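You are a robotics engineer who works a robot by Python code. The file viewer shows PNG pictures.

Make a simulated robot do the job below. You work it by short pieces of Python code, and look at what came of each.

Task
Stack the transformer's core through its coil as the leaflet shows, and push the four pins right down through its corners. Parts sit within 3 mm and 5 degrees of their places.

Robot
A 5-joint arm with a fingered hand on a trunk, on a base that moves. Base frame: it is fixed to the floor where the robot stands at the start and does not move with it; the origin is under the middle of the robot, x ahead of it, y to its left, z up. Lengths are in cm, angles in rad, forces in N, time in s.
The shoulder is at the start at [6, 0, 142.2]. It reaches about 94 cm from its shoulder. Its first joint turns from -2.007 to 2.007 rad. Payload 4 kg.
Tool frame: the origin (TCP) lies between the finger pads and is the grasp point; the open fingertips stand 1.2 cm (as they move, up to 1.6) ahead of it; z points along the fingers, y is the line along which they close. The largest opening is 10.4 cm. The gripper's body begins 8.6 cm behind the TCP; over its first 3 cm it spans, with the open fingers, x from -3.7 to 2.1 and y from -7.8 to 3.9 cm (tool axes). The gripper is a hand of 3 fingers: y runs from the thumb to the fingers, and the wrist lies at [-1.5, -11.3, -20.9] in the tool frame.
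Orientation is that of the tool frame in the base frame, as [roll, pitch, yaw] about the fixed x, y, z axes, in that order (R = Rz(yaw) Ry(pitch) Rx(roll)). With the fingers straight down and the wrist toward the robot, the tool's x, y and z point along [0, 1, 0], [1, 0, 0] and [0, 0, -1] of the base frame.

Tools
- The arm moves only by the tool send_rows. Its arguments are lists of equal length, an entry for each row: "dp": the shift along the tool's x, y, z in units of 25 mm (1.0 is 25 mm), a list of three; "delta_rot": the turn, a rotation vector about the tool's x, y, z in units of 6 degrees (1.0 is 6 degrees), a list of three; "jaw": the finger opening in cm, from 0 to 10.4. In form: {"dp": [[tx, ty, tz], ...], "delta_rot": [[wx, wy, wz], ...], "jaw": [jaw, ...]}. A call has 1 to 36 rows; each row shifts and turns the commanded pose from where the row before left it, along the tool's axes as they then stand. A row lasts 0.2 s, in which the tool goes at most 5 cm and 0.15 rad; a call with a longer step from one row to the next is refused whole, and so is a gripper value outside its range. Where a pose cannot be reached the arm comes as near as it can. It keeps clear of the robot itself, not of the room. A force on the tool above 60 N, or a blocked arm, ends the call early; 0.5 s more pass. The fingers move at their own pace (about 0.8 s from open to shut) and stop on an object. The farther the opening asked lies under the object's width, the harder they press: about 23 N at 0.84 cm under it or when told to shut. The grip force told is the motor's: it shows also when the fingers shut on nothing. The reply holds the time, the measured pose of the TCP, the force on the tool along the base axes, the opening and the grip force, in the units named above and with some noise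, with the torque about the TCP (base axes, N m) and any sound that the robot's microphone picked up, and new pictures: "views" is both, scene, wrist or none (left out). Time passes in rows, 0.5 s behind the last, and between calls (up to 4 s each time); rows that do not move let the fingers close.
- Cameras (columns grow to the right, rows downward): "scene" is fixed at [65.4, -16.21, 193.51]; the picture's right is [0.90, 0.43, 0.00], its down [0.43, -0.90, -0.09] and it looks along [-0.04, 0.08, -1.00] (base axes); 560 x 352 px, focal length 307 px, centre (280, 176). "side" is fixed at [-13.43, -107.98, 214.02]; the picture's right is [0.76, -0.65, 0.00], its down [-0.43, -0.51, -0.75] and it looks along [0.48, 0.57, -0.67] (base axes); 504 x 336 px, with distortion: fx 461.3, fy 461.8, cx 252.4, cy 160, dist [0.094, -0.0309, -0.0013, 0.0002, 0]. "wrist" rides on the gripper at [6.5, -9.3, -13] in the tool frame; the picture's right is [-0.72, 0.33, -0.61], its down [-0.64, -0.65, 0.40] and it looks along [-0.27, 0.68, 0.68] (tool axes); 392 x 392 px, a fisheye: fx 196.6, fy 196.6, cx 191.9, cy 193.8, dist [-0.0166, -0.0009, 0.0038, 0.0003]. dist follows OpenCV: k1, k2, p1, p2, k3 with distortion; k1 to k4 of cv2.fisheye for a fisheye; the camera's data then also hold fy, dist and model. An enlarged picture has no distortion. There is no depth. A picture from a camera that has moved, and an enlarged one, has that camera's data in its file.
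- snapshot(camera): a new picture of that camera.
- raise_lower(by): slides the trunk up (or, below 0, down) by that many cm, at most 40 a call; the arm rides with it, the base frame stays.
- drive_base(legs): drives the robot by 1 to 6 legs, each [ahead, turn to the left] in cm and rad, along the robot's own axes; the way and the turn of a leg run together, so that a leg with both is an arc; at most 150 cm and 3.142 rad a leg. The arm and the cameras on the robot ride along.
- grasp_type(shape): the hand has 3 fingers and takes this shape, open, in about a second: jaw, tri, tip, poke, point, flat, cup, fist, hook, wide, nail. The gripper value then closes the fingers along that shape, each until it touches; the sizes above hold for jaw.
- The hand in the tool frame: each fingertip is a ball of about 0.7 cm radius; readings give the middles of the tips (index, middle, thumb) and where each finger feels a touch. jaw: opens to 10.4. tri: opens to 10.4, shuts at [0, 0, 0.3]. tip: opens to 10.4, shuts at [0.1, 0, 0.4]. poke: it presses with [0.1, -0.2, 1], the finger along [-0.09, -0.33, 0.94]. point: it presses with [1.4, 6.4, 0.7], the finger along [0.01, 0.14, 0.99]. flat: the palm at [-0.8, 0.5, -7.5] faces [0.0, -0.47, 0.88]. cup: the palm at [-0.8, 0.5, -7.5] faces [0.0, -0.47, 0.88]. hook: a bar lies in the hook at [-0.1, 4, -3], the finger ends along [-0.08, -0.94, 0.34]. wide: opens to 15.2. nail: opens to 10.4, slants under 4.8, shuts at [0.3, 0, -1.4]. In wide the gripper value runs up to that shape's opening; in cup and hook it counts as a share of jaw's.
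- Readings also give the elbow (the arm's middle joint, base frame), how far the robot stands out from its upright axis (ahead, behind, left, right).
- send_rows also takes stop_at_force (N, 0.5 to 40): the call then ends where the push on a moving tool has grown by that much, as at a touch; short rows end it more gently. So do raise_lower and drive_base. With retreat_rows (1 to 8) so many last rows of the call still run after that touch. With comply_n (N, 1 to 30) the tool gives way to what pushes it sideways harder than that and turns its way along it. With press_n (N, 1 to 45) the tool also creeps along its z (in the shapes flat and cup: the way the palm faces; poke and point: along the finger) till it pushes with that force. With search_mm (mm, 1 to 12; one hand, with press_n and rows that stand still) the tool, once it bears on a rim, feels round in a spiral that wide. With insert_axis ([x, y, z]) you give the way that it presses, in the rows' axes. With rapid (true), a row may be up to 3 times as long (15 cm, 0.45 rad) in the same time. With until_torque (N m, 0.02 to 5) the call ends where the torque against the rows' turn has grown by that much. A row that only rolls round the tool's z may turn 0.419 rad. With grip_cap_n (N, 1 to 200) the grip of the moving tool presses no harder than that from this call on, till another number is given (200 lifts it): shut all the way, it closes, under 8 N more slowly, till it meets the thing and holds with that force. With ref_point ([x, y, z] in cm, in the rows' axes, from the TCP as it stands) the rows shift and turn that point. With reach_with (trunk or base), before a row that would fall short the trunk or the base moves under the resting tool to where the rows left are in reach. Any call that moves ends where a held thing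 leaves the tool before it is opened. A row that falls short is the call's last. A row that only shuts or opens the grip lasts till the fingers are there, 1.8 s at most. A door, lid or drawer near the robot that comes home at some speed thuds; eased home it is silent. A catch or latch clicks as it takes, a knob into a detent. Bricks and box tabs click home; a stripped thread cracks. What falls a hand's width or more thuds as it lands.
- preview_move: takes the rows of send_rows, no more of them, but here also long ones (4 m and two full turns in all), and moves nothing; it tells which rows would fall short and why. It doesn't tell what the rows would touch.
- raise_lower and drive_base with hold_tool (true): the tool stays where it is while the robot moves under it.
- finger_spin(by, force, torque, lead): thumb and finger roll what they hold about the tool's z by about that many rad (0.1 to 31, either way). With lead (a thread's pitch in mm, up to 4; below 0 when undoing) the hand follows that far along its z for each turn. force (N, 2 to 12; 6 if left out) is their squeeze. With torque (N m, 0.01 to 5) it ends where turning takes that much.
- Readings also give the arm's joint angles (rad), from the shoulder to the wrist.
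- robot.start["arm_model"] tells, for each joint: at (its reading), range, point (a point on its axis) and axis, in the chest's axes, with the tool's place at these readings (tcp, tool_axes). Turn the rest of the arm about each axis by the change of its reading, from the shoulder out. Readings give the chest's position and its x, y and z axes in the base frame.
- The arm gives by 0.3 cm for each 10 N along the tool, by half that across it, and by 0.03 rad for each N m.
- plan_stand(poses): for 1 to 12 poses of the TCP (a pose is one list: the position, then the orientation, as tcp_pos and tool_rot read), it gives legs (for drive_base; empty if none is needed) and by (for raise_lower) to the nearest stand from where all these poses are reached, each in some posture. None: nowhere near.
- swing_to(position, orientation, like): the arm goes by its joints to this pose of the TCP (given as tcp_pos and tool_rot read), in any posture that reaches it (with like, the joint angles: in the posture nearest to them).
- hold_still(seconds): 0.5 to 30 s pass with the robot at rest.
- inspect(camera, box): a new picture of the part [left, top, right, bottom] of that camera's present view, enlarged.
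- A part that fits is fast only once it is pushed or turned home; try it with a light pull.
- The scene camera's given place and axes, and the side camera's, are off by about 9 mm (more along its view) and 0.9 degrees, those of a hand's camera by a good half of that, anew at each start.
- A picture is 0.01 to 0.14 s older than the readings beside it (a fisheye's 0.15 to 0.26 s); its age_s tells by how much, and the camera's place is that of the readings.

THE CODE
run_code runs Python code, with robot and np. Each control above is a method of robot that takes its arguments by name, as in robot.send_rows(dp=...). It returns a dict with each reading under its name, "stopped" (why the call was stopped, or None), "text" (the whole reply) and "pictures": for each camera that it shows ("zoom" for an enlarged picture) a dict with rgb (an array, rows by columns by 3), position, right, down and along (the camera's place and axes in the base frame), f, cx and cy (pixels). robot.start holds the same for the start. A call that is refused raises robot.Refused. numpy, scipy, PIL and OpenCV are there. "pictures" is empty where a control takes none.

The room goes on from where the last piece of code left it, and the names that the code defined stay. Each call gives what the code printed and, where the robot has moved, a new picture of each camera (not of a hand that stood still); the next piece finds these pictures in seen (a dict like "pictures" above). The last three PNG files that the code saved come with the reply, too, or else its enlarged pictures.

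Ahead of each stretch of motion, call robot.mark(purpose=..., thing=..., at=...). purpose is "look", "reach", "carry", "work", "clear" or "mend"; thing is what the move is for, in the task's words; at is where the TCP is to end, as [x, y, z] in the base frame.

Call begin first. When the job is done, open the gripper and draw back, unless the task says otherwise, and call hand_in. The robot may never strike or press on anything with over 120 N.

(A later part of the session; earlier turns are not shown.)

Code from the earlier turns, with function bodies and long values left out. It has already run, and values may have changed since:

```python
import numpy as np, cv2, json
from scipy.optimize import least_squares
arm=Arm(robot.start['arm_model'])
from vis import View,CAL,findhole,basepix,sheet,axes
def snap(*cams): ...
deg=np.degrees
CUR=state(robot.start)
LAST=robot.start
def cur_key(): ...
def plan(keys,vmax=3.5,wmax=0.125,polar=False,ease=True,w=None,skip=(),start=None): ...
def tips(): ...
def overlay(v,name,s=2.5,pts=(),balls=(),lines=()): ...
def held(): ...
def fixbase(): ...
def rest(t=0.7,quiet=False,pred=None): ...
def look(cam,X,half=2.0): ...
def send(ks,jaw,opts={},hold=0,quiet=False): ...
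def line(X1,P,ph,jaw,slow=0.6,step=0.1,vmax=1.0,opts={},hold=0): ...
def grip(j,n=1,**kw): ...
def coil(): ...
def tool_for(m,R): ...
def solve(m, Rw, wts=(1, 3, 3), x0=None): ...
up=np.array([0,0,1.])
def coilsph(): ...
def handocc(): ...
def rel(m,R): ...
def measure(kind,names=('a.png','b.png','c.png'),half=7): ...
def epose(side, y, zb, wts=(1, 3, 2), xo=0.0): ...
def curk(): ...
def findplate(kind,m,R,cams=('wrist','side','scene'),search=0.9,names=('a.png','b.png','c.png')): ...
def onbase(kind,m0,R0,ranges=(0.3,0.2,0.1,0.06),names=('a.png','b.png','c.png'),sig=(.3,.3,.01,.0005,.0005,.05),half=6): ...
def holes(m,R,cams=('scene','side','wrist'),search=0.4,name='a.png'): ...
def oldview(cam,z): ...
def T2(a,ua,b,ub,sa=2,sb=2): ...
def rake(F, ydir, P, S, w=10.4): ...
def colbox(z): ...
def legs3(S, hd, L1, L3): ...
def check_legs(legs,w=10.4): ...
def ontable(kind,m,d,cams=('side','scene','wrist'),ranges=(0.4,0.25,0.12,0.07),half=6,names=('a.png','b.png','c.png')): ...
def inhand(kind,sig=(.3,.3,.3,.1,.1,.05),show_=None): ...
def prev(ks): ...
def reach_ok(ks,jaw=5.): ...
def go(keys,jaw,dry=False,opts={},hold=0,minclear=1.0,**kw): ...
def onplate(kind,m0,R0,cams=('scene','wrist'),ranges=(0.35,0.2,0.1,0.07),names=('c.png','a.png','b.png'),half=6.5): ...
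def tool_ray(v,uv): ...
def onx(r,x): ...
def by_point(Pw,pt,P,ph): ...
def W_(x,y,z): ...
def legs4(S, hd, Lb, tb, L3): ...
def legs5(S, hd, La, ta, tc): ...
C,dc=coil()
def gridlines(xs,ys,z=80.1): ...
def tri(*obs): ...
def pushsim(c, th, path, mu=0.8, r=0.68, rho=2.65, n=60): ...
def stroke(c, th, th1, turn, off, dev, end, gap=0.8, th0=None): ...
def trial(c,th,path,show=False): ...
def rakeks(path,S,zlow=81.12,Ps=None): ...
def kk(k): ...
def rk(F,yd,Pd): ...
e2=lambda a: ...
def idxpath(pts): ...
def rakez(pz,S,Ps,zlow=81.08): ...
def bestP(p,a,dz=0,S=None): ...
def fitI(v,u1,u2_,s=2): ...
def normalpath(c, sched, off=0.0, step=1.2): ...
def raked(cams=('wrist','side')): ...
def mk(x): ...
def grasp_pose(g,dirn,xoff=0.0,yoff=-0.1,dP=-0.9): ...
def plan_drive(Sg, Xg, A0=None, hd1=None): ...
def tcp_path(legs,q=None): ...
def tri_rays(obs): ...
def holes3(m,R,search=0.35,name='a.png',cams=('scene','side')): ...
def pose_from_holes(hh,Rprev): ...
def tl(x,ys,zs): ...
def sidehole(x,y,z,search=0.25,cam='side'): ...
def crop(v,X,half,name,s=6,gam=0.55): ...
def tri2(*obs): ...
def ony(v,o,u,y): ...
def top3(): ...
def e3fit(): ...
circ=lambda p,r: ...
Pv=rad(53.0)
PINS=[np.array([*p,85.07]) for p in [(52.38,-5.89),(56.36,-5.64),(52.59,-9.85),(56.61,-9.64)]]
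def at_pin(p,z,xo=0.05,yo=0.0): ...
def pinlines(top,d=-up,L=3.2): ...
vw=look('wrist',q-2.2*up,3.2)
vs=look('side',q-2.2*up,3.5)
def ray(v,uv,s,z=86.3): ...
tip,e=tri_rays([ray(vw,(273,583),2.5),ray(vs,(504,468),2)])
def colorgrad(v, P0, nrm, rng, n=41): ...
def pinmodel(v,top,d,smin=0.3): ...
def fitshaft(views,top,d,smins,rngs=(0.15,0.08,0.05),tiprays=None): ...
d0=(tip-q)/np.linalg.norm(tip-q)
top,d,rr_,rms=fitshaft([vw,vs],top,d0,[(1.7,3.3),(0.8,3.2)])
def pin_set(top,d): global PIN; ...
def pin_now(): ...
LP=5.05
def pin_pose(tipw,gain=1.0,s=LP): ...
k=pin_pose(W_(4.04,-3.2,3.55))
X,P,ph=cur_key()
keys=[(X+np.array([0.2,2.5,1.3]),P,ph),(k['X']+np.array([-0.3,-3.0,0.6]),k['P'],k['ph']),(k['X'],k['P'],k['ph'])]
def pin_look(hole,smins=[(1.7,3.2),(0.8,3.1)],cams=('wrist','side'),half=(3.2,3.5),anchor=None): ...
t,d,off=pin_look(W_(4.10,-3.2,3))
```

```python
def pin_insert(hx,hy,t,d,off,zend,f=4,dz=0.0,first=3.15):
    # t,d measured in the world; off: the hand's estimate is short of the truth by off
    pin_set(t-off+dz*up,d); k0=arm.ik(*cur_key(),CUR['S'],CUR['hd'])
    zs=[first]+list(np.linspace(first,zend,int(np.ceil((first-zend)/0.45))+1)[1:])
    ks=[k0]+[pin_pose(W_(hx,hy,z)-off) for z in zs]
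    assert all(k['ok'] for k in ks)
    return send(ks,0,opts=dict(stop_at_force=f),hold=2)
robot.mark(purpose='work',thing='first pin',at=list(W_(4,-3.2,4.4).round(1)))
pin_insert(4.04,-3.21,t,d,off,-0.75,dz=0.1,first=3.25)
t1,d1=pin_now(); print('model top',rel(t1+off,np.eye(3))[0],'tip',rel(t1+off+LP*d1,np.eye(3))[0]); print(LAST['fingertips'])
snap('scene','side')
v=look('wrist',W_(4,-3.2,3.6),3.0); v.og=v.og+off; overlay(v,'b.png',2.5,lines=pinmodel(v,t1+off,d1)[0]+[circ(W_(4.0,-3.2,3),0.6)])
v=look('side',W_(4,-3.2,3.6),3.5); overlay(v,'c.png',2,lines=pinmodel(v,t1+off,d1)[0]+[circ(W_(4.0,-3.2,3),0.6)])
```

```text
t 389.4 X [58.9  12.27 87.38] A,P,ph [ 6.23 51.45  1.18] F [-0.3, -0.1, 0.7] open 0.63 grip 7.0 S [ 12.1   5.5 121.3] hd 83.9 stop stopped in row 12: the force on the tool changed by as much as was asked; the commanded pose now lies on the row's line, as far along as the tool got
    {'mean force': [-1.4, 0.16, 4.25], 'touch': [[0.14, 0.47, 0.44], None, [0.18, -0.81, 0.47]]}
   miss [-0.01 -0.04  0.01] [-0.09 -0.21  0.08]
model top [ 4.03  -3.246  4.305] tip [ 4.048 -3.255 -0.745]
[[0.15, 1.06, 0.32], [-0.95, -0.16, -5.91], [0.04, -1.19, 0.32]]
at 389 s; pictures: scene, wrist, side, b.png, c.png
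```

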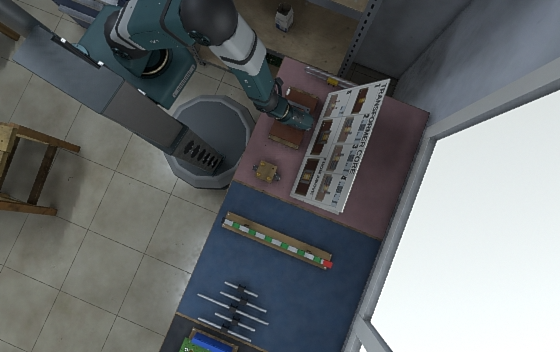

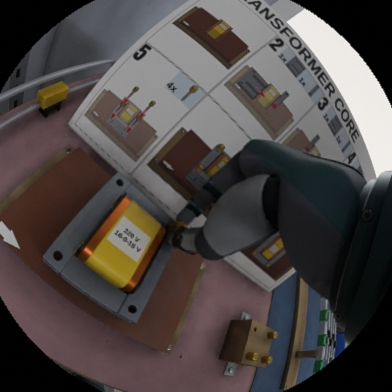

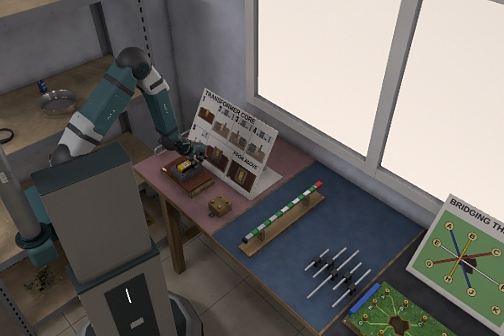

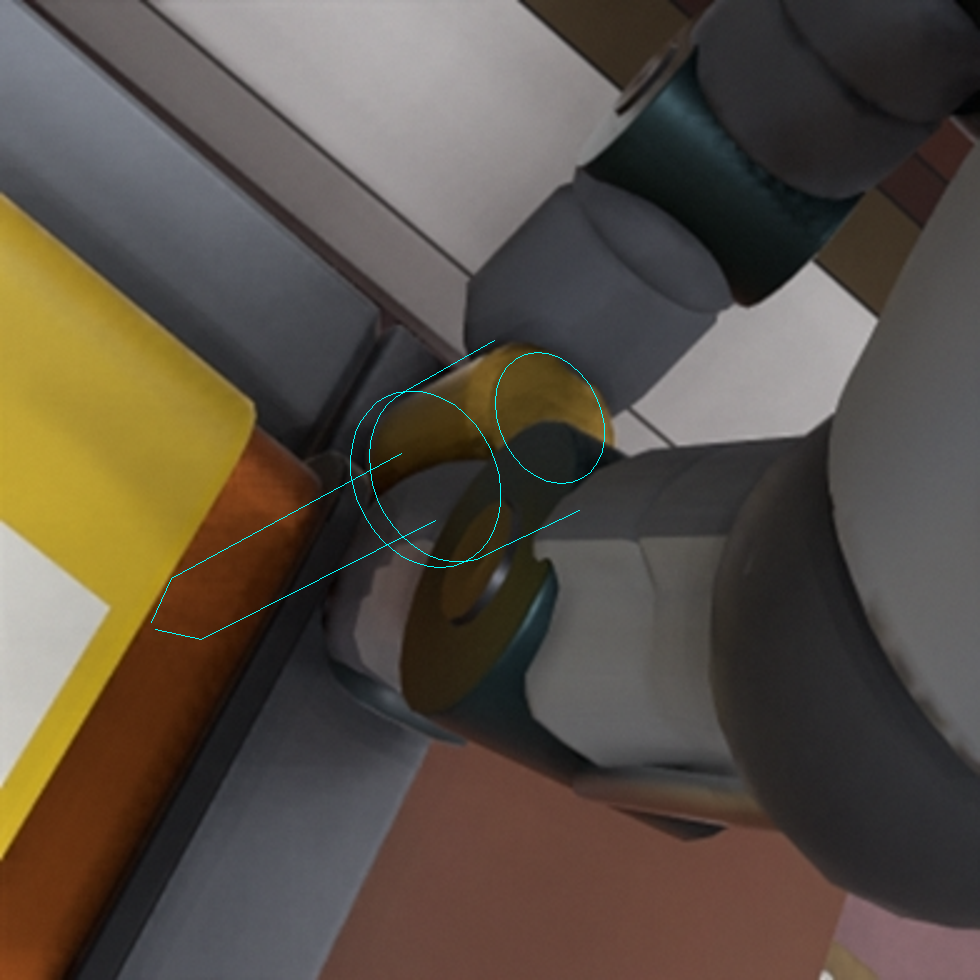

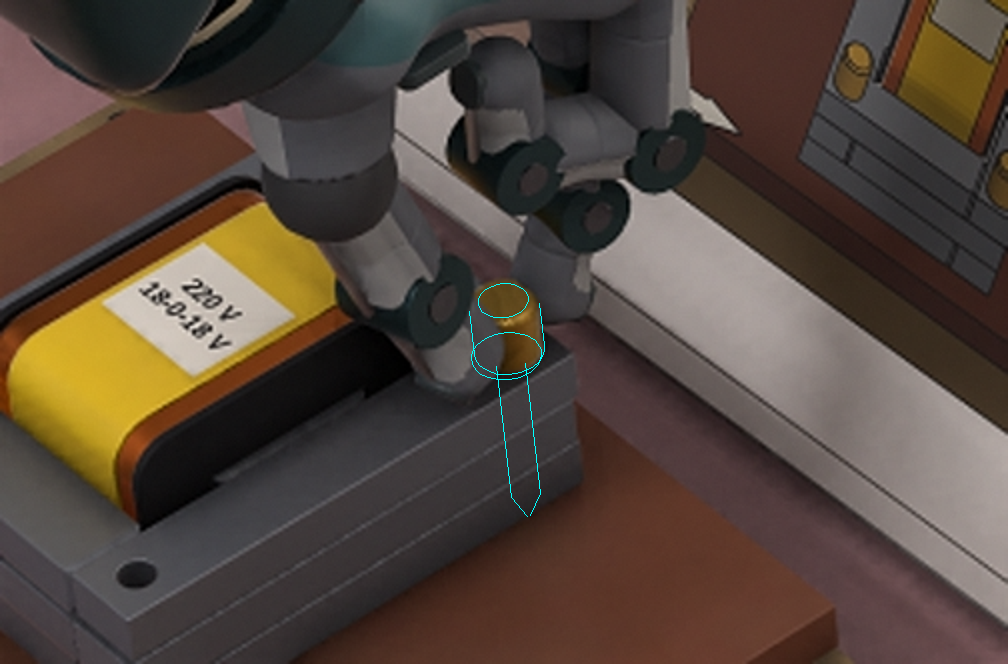

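```python
robot.mark(purpose='clear',thing='first pin',at=list((CUR['X']+1.6*up).round(1)))
X,P,ph=cur_key()
ks=[arm.ik(X+dz*up,P,ph,CUR['S'],CUR['hd']) for dz in (0,0.06,0.12,0.2,0.7,1.3,1.65)]
send(ks,2.4,hold=2); print(LAST['fingertips'])
snap('scene','side'); hp=W_(4.02,-3.2,4.2)
va=look('wrist',W_(4.07,3.21,3),2.0); f=findhole(va,W_(4.07,3.21,3),search=0.35); off=W_(4.07,3.21,3)-f['C']; print(Rz(dc).T@off)
v=look('wrist',W_(4,-3.2,3.6),2.5); v.og=v.og+off; overlay(v,'b.png',2.5,lines=pinmodel(v,hp,-up,smin=3)[0][1::2]+[circ(W_(4.02,-3.2,3),0.6),circ(hp,0.43)])
v=look('side',W_(4,-3.2,3.6),3.0); overlay(v,'c.png',2,lines=[circ(W_(4.02,-3.2,3),0.6),circ(hp,0.43)])
sidehole(-3.95,-3.17,3); sidehole(-3.95,-3.17,3,cam='scene')
```

```text
t 391.9 X [58.9  12.27 89.04] A,P,ph [ 6.24 51.45  1.17] F [0.3, 0.0, -0.2] open 2.3 grip 0.0 S [ 12.2   5.5 121.3] hd 83.9 stop None
    {'mean force': [0.29, -0.41, 0.11]}
   miss [0.03 0.04 0.05] [-0.  0. -0.]
[[0.0, 2.07, 0.41], [-0.96, -0.4, -4.72], [-0.04, -1.92, 0.33]]
[ 0.035 -0.068  0.   ]
side [-3.896 -3.151  3.   ] 0.006 0.44
scene [-3.849 -3.215  3.   ] 0.065 0.11
at 392 s; pictures: scene, wrist, side, b.png, c.png
```

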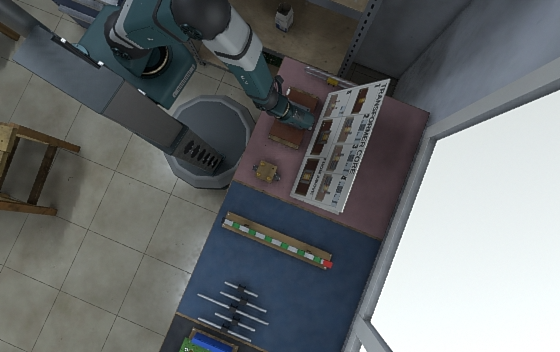

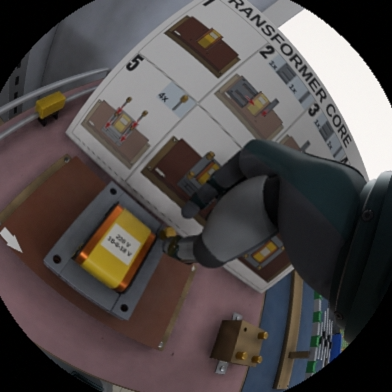

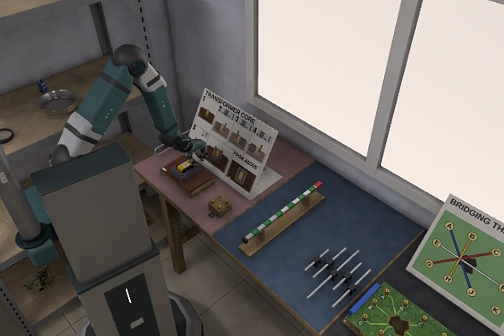

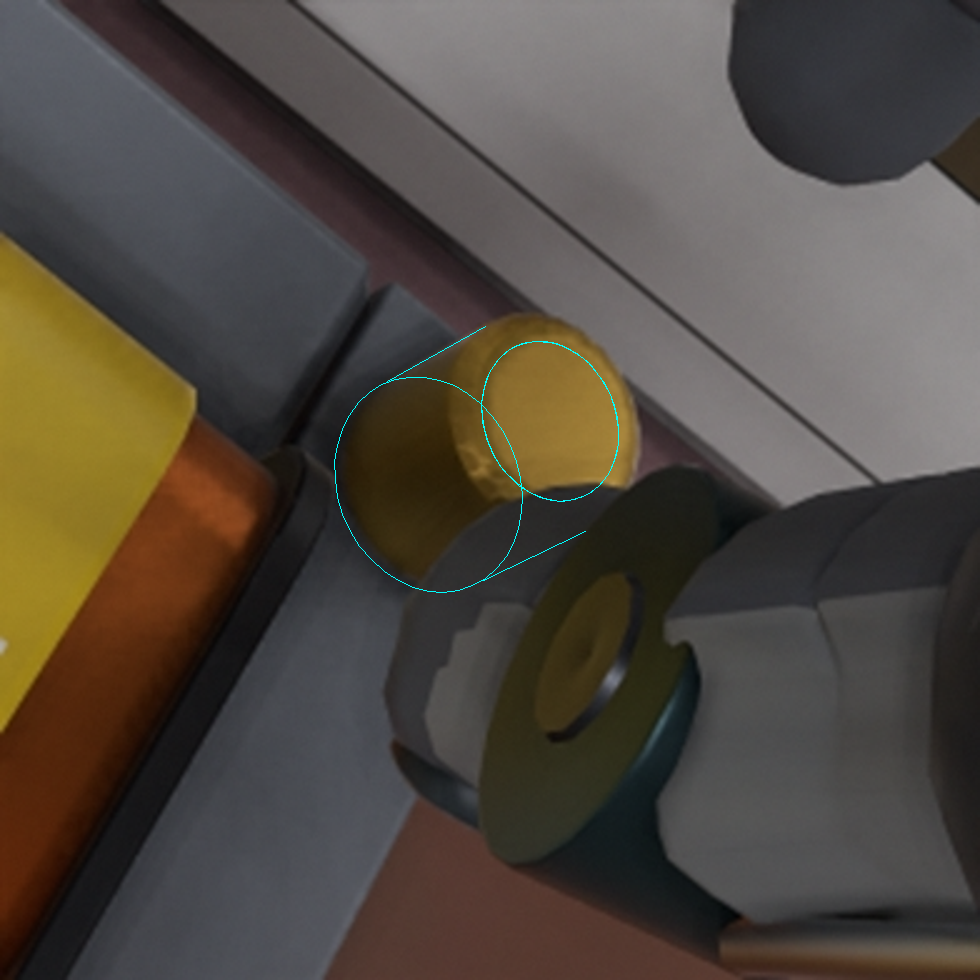

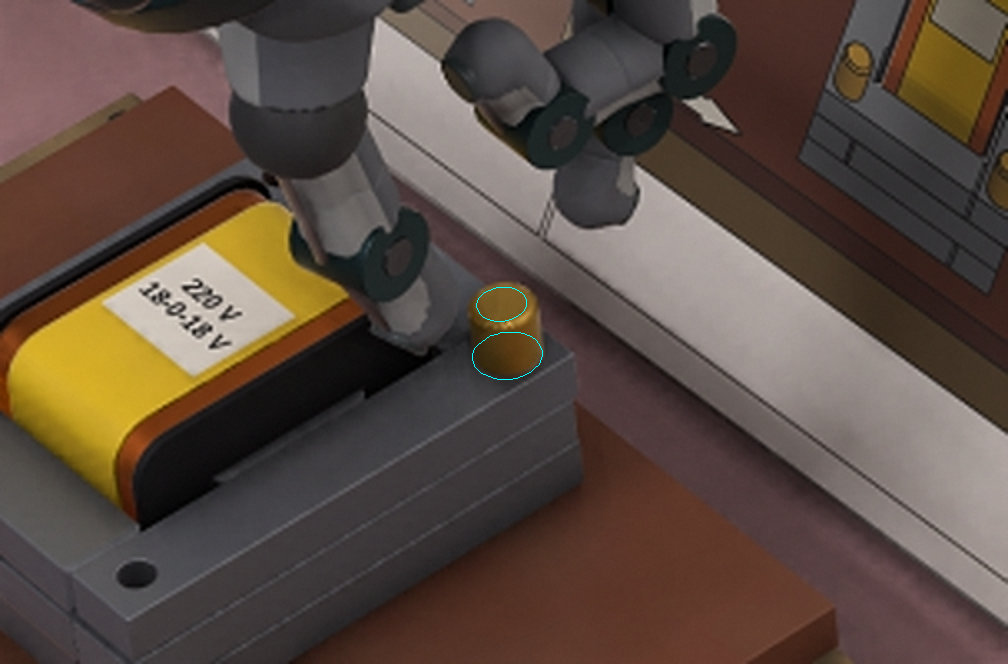

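```python
def press(hp,finger,off=np.zeros(3),f=8,jaw=2.4):
    # hp: middle of the head's top (world); finger 'thumb' or 'index'
    X,P,ph=cur_key(); ft=np.array(LAST['fingertips'])
    pt=np.array([0.0,ft[2][1]-0.2,1.27]) if finger=='thumb' else np.array([0.02,ft[0][1]+0.1,1.1])
    K=lambda z:by_point(hp-off+z*up,pt,P,ph)
    k0=arm.ik(X,P,ph,CUR['S'],CUR['hd']); k1=K(0.5); km=arm.ik((X+k1['X'])/2+0.05*up,P,ph,CUR['S'],CUR['hd'])
    print('clear',clear(K(0),jaw,('core','coil','plate')))
    return send([k0,km,k1,K(0.2),K(0.0),K(-0.15),K(-0.3),K(-0.42)],jaw,opts=dict(stop_at_force=f),hold=1)
robot.mark(purpose='work',thing='first pin',at=list((W_(6.1,-3.1,5.4)).round(1)))
press(W_(4.03,-3.19,4.2),'thumb',off)
print(LAST['text'])
snap('scene','side'); v=look('side',W_(4,-3.2,3.6),3.0); overlay(v,'c.png',2,lines=[circ(W_(4.02,-3.2,3),0.6),circ(hp,0.43)])
```

```text
clear (3.5, 'strut')
t 394.3 X [60.88 12.56 88.55] A,P,ph [ 6.37 51.5   1.3 ] F [-0.5, 0.1, 0.8] open 2.3 grip 0.0 S [ 12.1   5.5 121.3] hd 83.9 stop stopped in row 7: the force on the tool changed by as much as was asked; the commanded pose now lies on the row's line, as far along as the tool got
    {'touch': [None, None, [0.38, -2.28, 1.17]]}
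   miss [ 0.01 -0.    0.44] [ 0.07  0.06 -0.08]
time: 394.3
tcp_pos: [60.87, 12.54, 88.68]
tool_rot: [3.115, -0.015, 1.664]
wrist_force: [-0.5, 0.1, 0.8]
wrist_torque: [0.02, 0.0, -0.02]
opening: 2.3
grasp_force: 0.0
shape: tip
fingertips: [[0.0, 2.07, 0.41], [-0.96, -0.4, -4.72], [-0.04, -1.92, 0.33]]
touch: [-, -, [0.38, -2.28, 1.17]]
joint angles: [1.354, 0.766, 0.0, 2.164, 0.0, -0.459, 0.021]
elbow: [38.14, 8.55, 142.94]
joints allow a turn about the tool's z of: [0.0, 0.0]
trunk travel left (down, up): [-72.6, 26.4]
robot x, y, heading: [11.52, -0.09, 1.459]
stands out: [28.6, 28.6, 32.6, 52.1]
chest position: [11.49, -0.42, 121.32]
chest axes: [[0.1064, 0.9943, 0.0001], [-0.9943, 0.1064, -0.0001], [-0.0001, -0.0001, 1.0]]
stopped in row 7: the force on the tool changed by as much as was asked; the commanded pose now lies on the row's line, as far along as the tool got
at 394 s; pictures: scene, wrist, side, c.png
```

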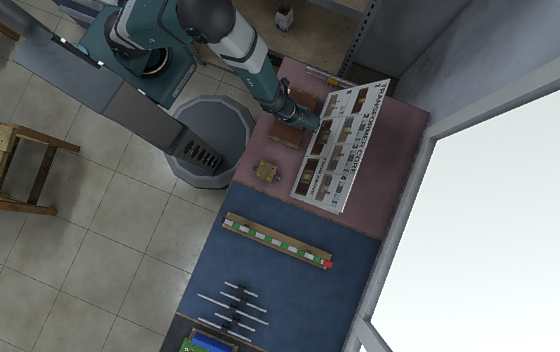

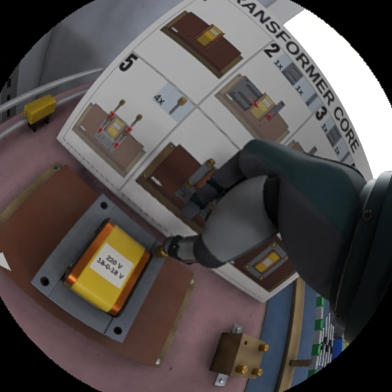

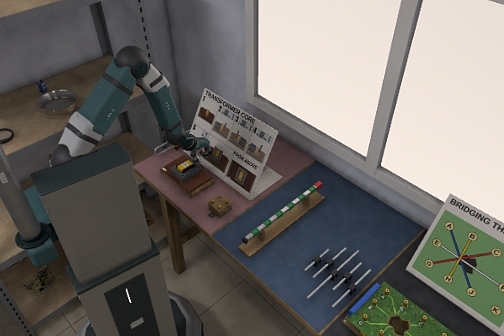

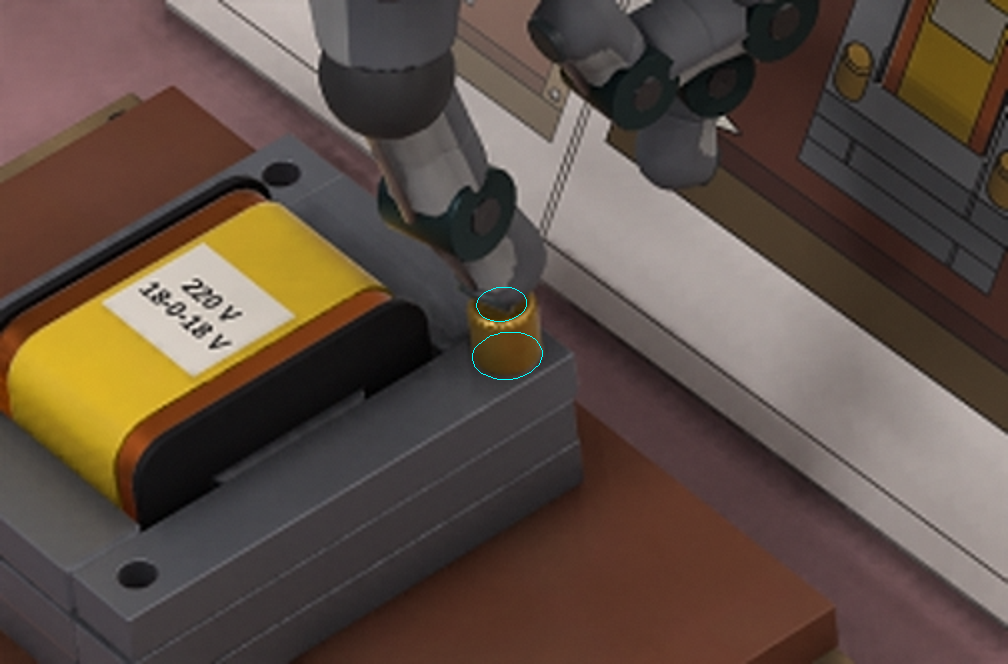

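```python
def to_pin(p,name,via,jaw=2.4,z=85.3):
    robot.mark(purpose='reach',thing=name,at=[round(p[0],1),round(p[1],1),z])
    G=at_pin(p,z); keys=list(via)+[(G+np.array([0.1,1.2,2.4]),Pv,0),(G+1.3*up,Pv,0)]
    ks,info=plan(keys,vmax=3.0,w=2.4); print(info); assert info['ok']
    ks+=[arm.ik(G+dz*up,Pv,0,CUR['S'],CUR['hd']) for dz in (0.6,0.2,0)]
    send(ks,jaw,hold=2); print(LAST['fingertips'])
    snap('scene','side'); T=tips()
    v=look('wrist',p,2.5); overlay(v,'b.png',2.5,lines=[circ(p,0.43),circ(p-1.17*up,0.6)],balls=[T[0],T[2]])
    v=look('side',p,3.5); overlay(v,'c.png',2,lines=[circ(p,0.43)],balls=[T[0],T[2]])
X,P,ph=cur_key()
p=PINS[0]+np.array([0,0,0.03])
to_pin(p,'second pin',[(X+np.array([-0.1,-0.4,1.0]),P,ph),(X+np.array([-2,-5,1.2]),Pv,0)])
```

```text
{'n': 9, 'ok': True, 'clear': (1.3, 'coil'), 'zmin': np.float64(86.6), 'Dmax': np.float64(39.3), 'q': array([ 1.78,  0.78,  0.  ,  2.36,  0.  , -0.64,  0.  ])}
t 397.2 X [52.35 -5.92 85.31] A,P,ph [-18.02  52.96  -0.03] F [0.4, -0.3, -0.4] open 2.29 grip 0.0 S [ 12.1   5.5 121.3] hd 83.9 stop None
    {'mean force': [-0.08, 0.22, 0.21]}
   miss [-0.05  0.08  0.06] [-0.03 -0.03  0.01]
[[0.0, 2.07, 0.41], [-0.96, -0.4, -4.72], [-0.04, -1.92, 0.33]]
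at 397 s; pictures: scene, wrist, side, b.png, c.png
```

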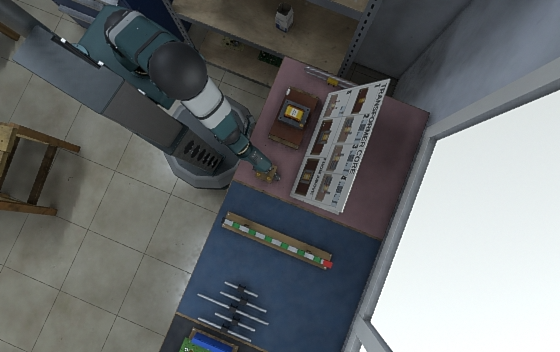

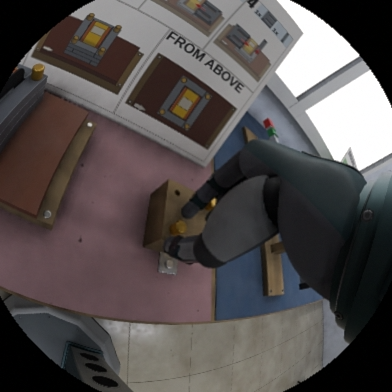

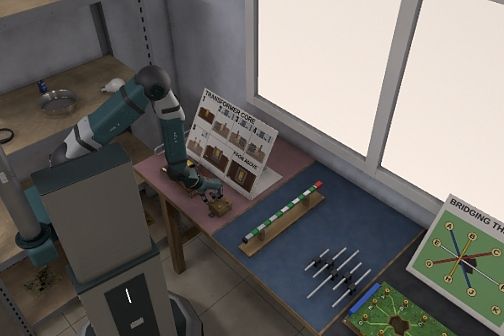

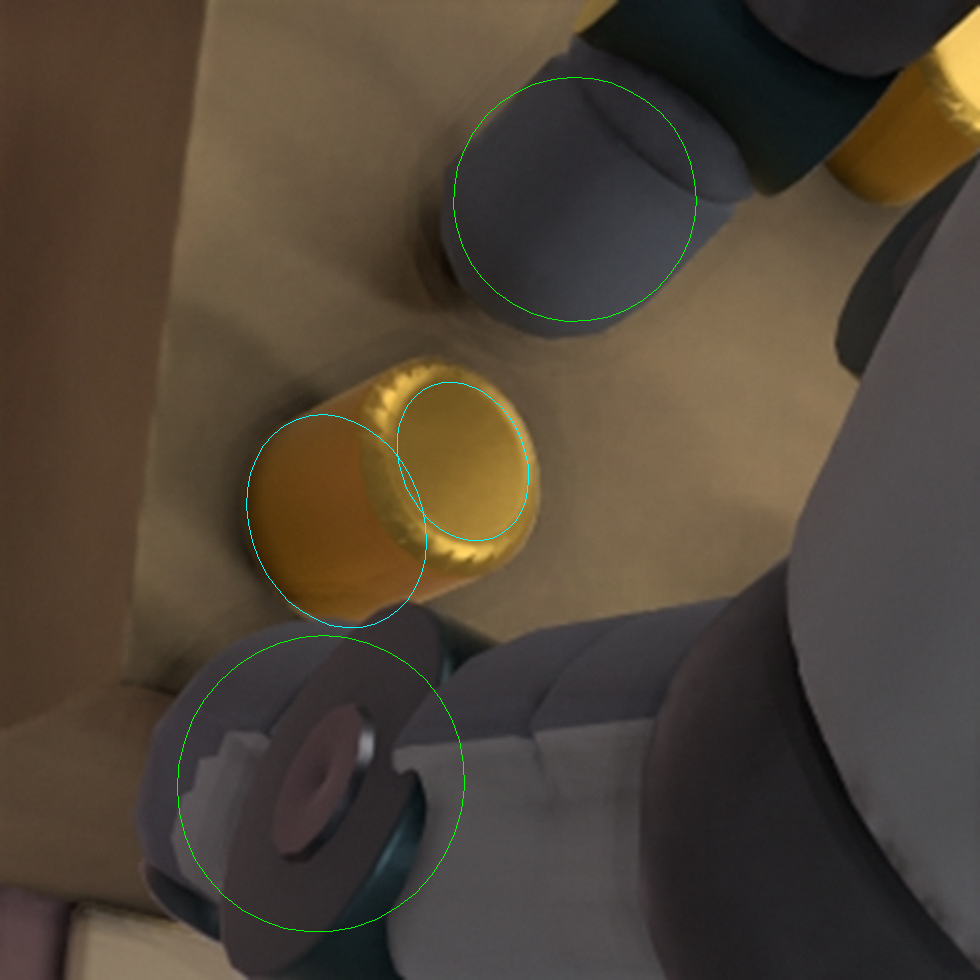

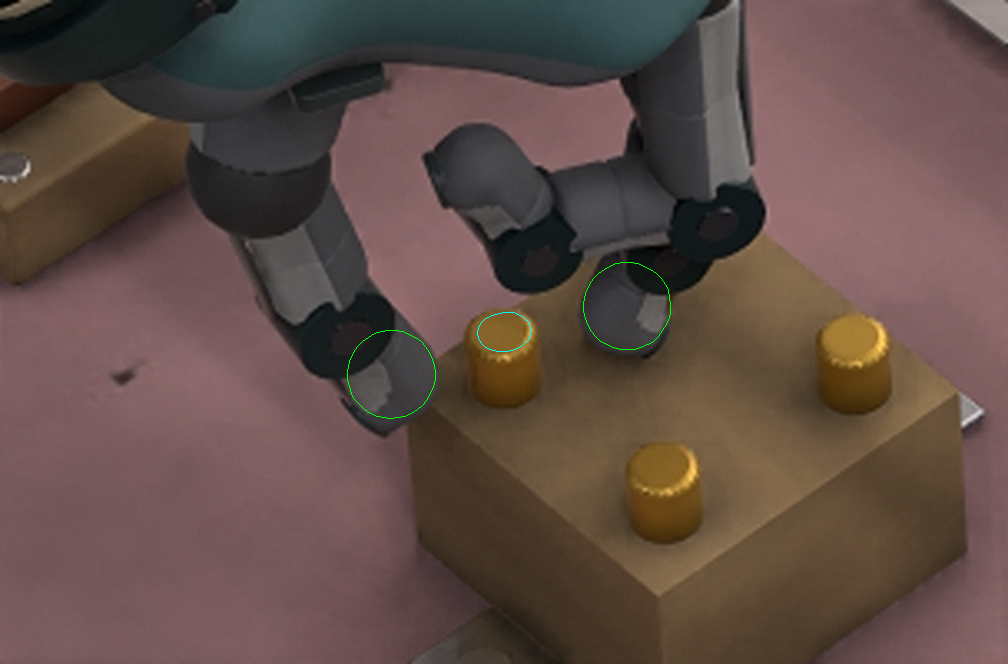

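```python
def pin_carry(name,hx,hy,via,ztip=3.65):
    global PIN
    grip(0,3,grip_cap_n=7); tc=LAST.get('touch'); print(LAST['fingertips'])
    assert tc and tc[0] and tc[2] and LAST['opening']>0.25
    robot.mark(purpose='carry',thing=name,at=list(W_(hx,hy,4.4).round(1)))
    X,P,ph=cur_key(); PIN=(np.array([0.06,0.0,X[2]-85.12]),np.array([0,-0.015,1.]))
    ks=[arm.ik(X+dz*up,Pv,0,CUR['S'],CUR['hd']) for dz in (0,0.3,0.9,1.9,3.1,4.4)]
    k=pin_pose(W_(hx,hy,ztip)); keys=[(X+np.array([0,0.3,5.7]),Pv,0)]+[(v_,k['P'],k['ph']) for v_ in via(X,k['X'])]+[(k['X'],k['P'],k['ph'])]
    k2,info=plan(keys,vmax=2.5,w=1.2,start=(ks[-1]['X'],Pv,0)); print(info); assert info['ok']
    print([ (rel(q['X']+q['R']@(PIN[0]+LP*PIN[1]),np.eye(3))[0].round(1).tolist()) for q in k2])
    return send(ks+k2[1:],0,hold=2)
pin_carry('second pin',-3.95,-3.18,lambda a,b:[a+np.array([-0.1,3,6.7]),b+np.array([0.2,-3,0.5])])
print(LAST['fingertips'])
t,d,off=pin_look(W_(-3.90,-3.155,3))
```

```text
t 399.0 X [52.34 -5.9  85.33] A,P,ph [-18.05  52.89  -0.08] F [0.4, -0.6, -0.8] open 1.0 grip 6.7 S [ 12.2   5.5 121.3] hd 83.9 stop None
    {'mean force': [-0.15, 0.16, 0.11], 'touch': [[0.03, 0.36, 0.48], None, [0.11, -0.77, 0.21]]}
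[[0.11, 0.92, 0.39], [-0.84, -0.3, -5.36], [0.08, -1.3, 0.22]]
{'n': 9, 'ok': True, 'clear': (4.4, 'coil'), 'zmin': np.float64(89.73), 'Dmax': np.float64(32.2), 'q': array([ 1.34,  0.57,  0.  ,  2.5 ,  0.  , -0.6 , -0.  ])}
[[-3.5, -20.9, 1.5], [-3.5, -20.7, 2.6], [-3.4, -18.6, 3.7], [-3.4, -16.3, 3.9], [-3.5, -13.9, 4.0], [-3.7, -11.5, 4.1], [-3.8, -9.1, 4.1], [-3.9, -6.7, 4.1], [-3.9, -4.3, 3.9], [-4.0, -3.2, 3.6]]
t 402.3 X [50.86 11.78 91.93] A,P,ph [ 6.93 52.13 -0.03] F [-0.2, 0.0, 0.0] open 1.0 grip 6.9 S [ 12.1   5.5 121.3] hd 83.9 stop None
    {'mean force': [0.07, 0.55, -0.22], 'touch': [[0.15, 0.38, 0.42], None, [0.04, -0.7, 0.14]]}
   miss [-0.06 -0.18  0.1 ] [-0.02 -0.02 -0.04]
[[0.11, 0.92, 0.39], [-0.85, -0.23, -5.97], [0.08, -1.3, 0.22]]
wrist offset [ 0.014 -0.303  0.   ] 0.007 0.54
top [-4.074 -3.415  8.721] tip [-4.043 -3.413  3.671] lean [0.4 0. ] r 0.239 0.025 in tool [ 0.17 -0.12  0.21] [ 0.    -0.009  1.   ]
at 402 s; pictures: scene, wrist, side, b.png, c.png
```

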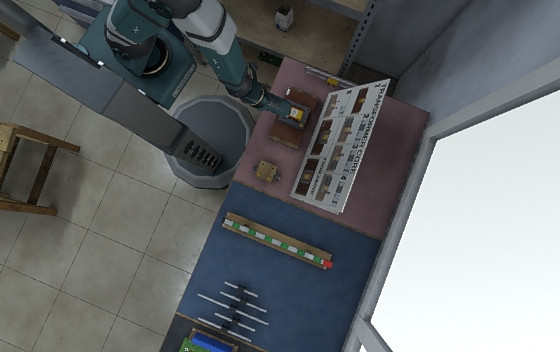

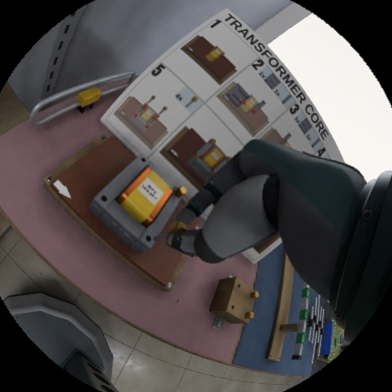

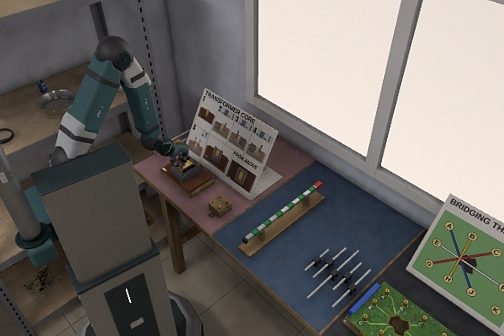

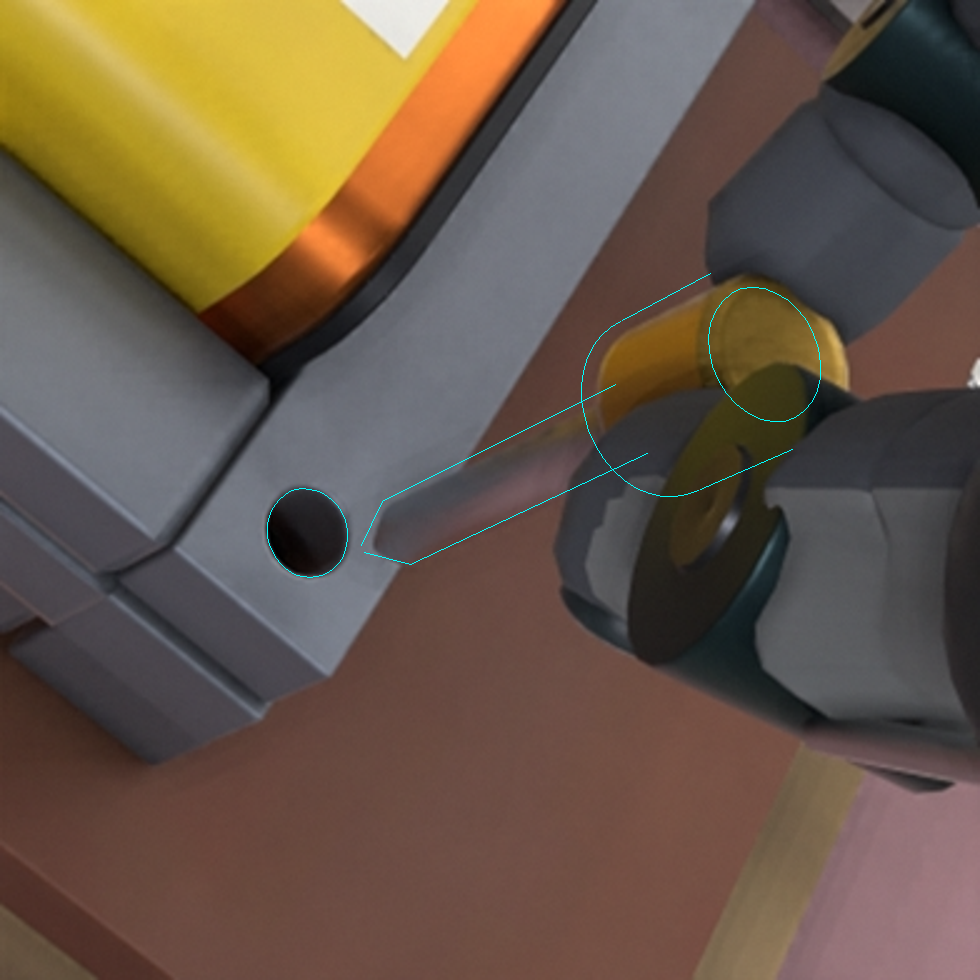

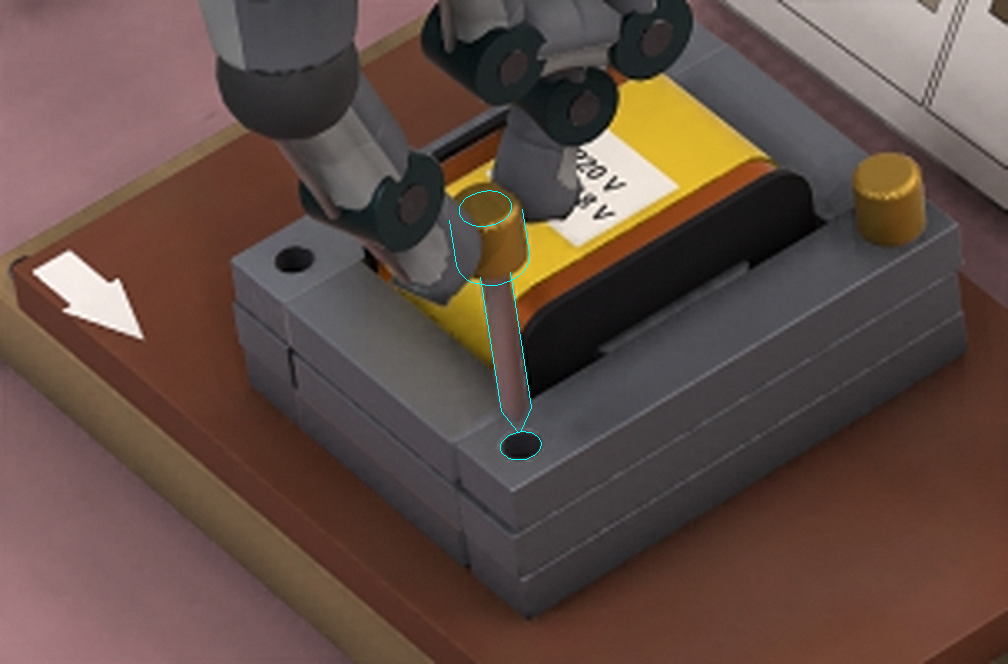

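```python
PIN=(np.array([0.12,-0.1,0.05]),np.array([0,-0.009,1.]))
rest(0.5)
t,d,off=pin_look(W_(-3.90,-3.155,3))
```

```text
t 402.8 X [50.84 11.74 91.97] A,P,ph [ 6.86 52.09 -0.06] F [0.0, -0.9, -1.1] open 1.0 grip 7.0 S [ 12.2   5.5 121.3] hd 83.9 stop None
    {'mean force': [0.26, -0.04, -0.44], 'touch': [[0.16, 0.48, 0.43], None, [0.16, -0.78, 0.19]]}
wrist offset [ 0.027 -0.05   0.   ] 0.008 0.55
top [-4.018 -3.224  8.916] tip [-3.999 -3.266  3.866] lean [ 0.2 -0.5] r 0.237 0.02 in tool [ 0.15 -0.05  0.05] [-0.008 -0.013  1.   ]
at 403 s; pictures: scene, wrist, side, b.png, c.png
```

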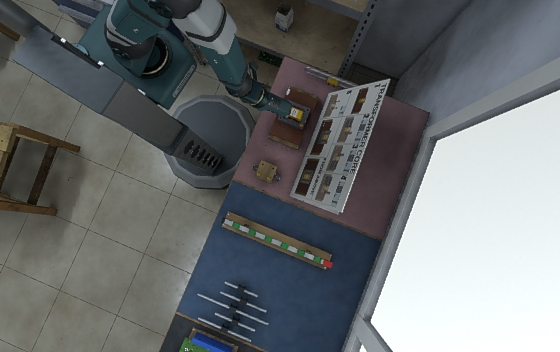

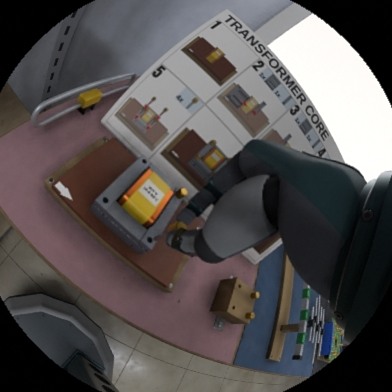

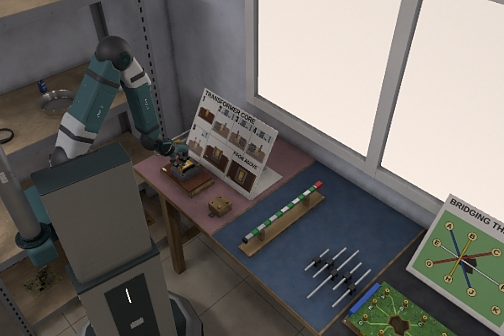

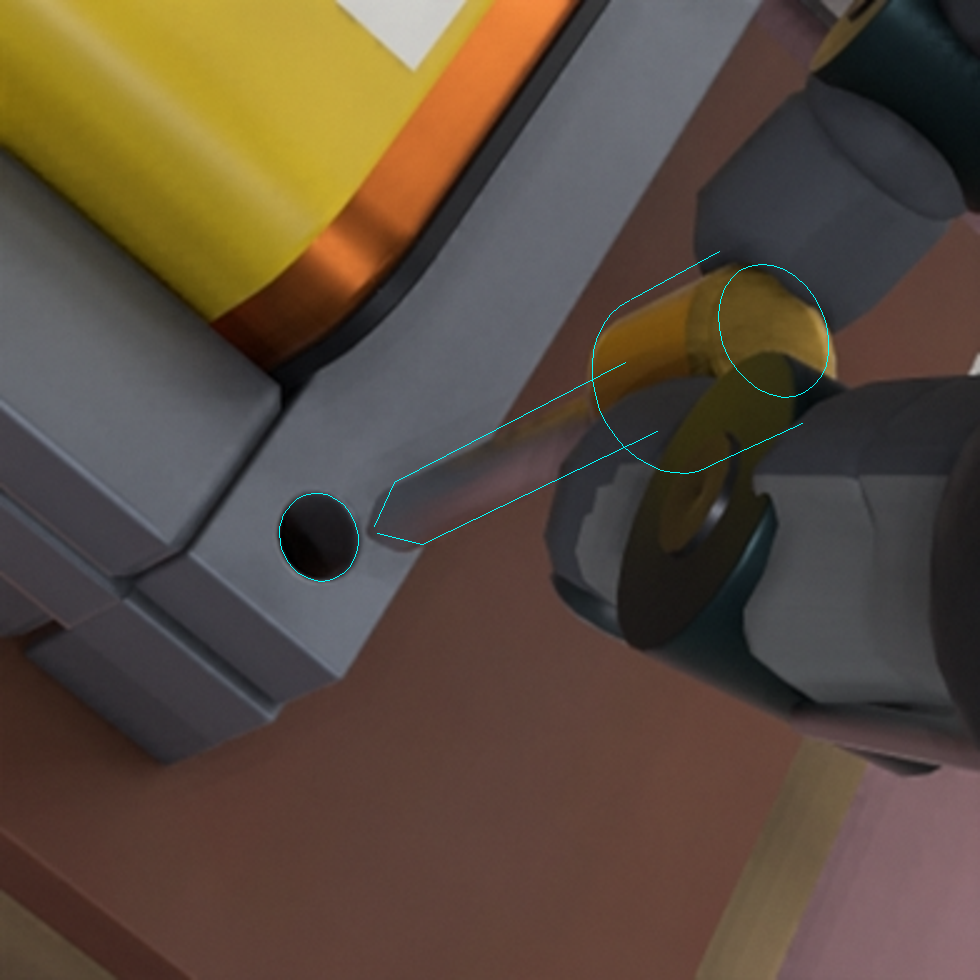

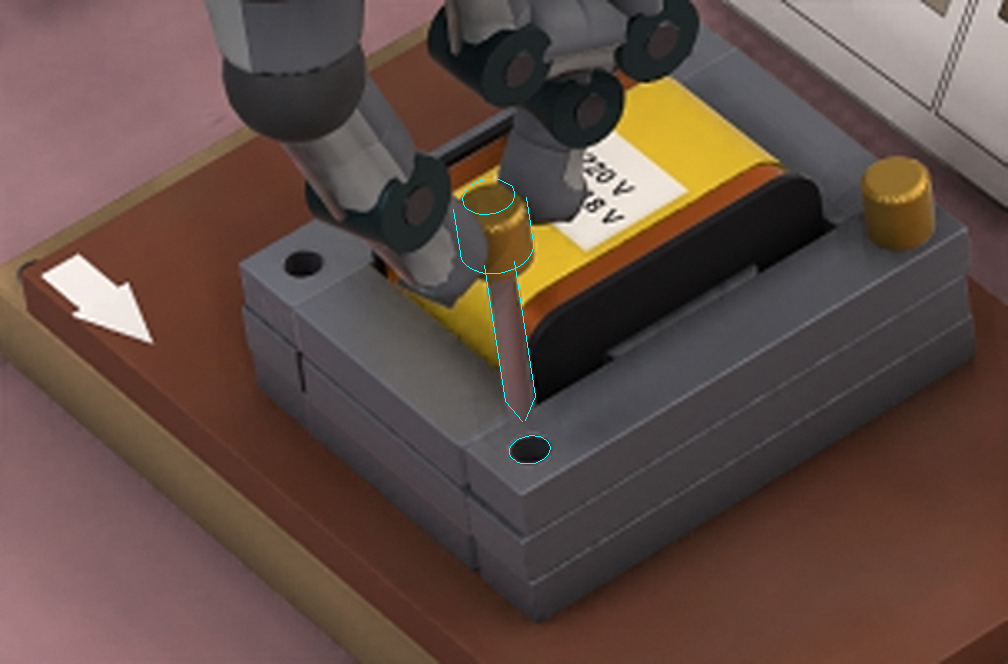

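```python
robot.mark(purpose='work',thing='second pin',at=list(W_(-4,-3.2,4.4).round(1)))
pin_insert(-3.96,-3.19,t,d,off,-0.95,dz=-0.1,first=3.3)
def after(hx,hy):
    t1,d1=pin_now(); print('model top',rel(t1+off,np.eye(3))[0],'tip',rel(t1+off+LP*d1,np.eye(3))[0]); print(LAST['fingertips'])
    snap('scene','side')
    v=look('wrist',W_(hx,hy,3.6),3.0); v.og=v.og+off; overlay(v,'b.png',2.5,lines=[circ(W_(hx,hy,3),0.6),circ(W_(hx,hy,4.2),0.43)])
    v=look('side',W_(hx,hy,3.6),3.5); overlay(v,'c.png',2,lines=[circ(W_(hx,hy,3),0.6),circ(W_(hx,hy,4.2),0.43)])
after(-3.97,-3.19)
```

```text
t 405.6 X [50.91 11.77 87.27] A,P,ph [ 6.84 52.24  0.7 ] F [0.9, 0.5, 3.0] open 0.99 grip 7.0 S [ 12.1   5.5 121.4] hd 83.9 stop None
    {'mean force': [0.36, -0.04, 3.26], 'touch': [[0.07, 0.52, 0.44], None, [0.16, -0.72, 0.16]]}
   miss [0.04 0.   0.08] [-0.01 -0.03  0.  ]
model top [-3.951 -3.19   4.117] tip [-3.949 -3.191 -0.933]
[[0.11, 0.92, 0.39], [-0.85, -0.23, -5.97], [0.08, -1.3, 0.22]]
at 406 s; pictures: scene, wrist, side, b.png, c.png
```

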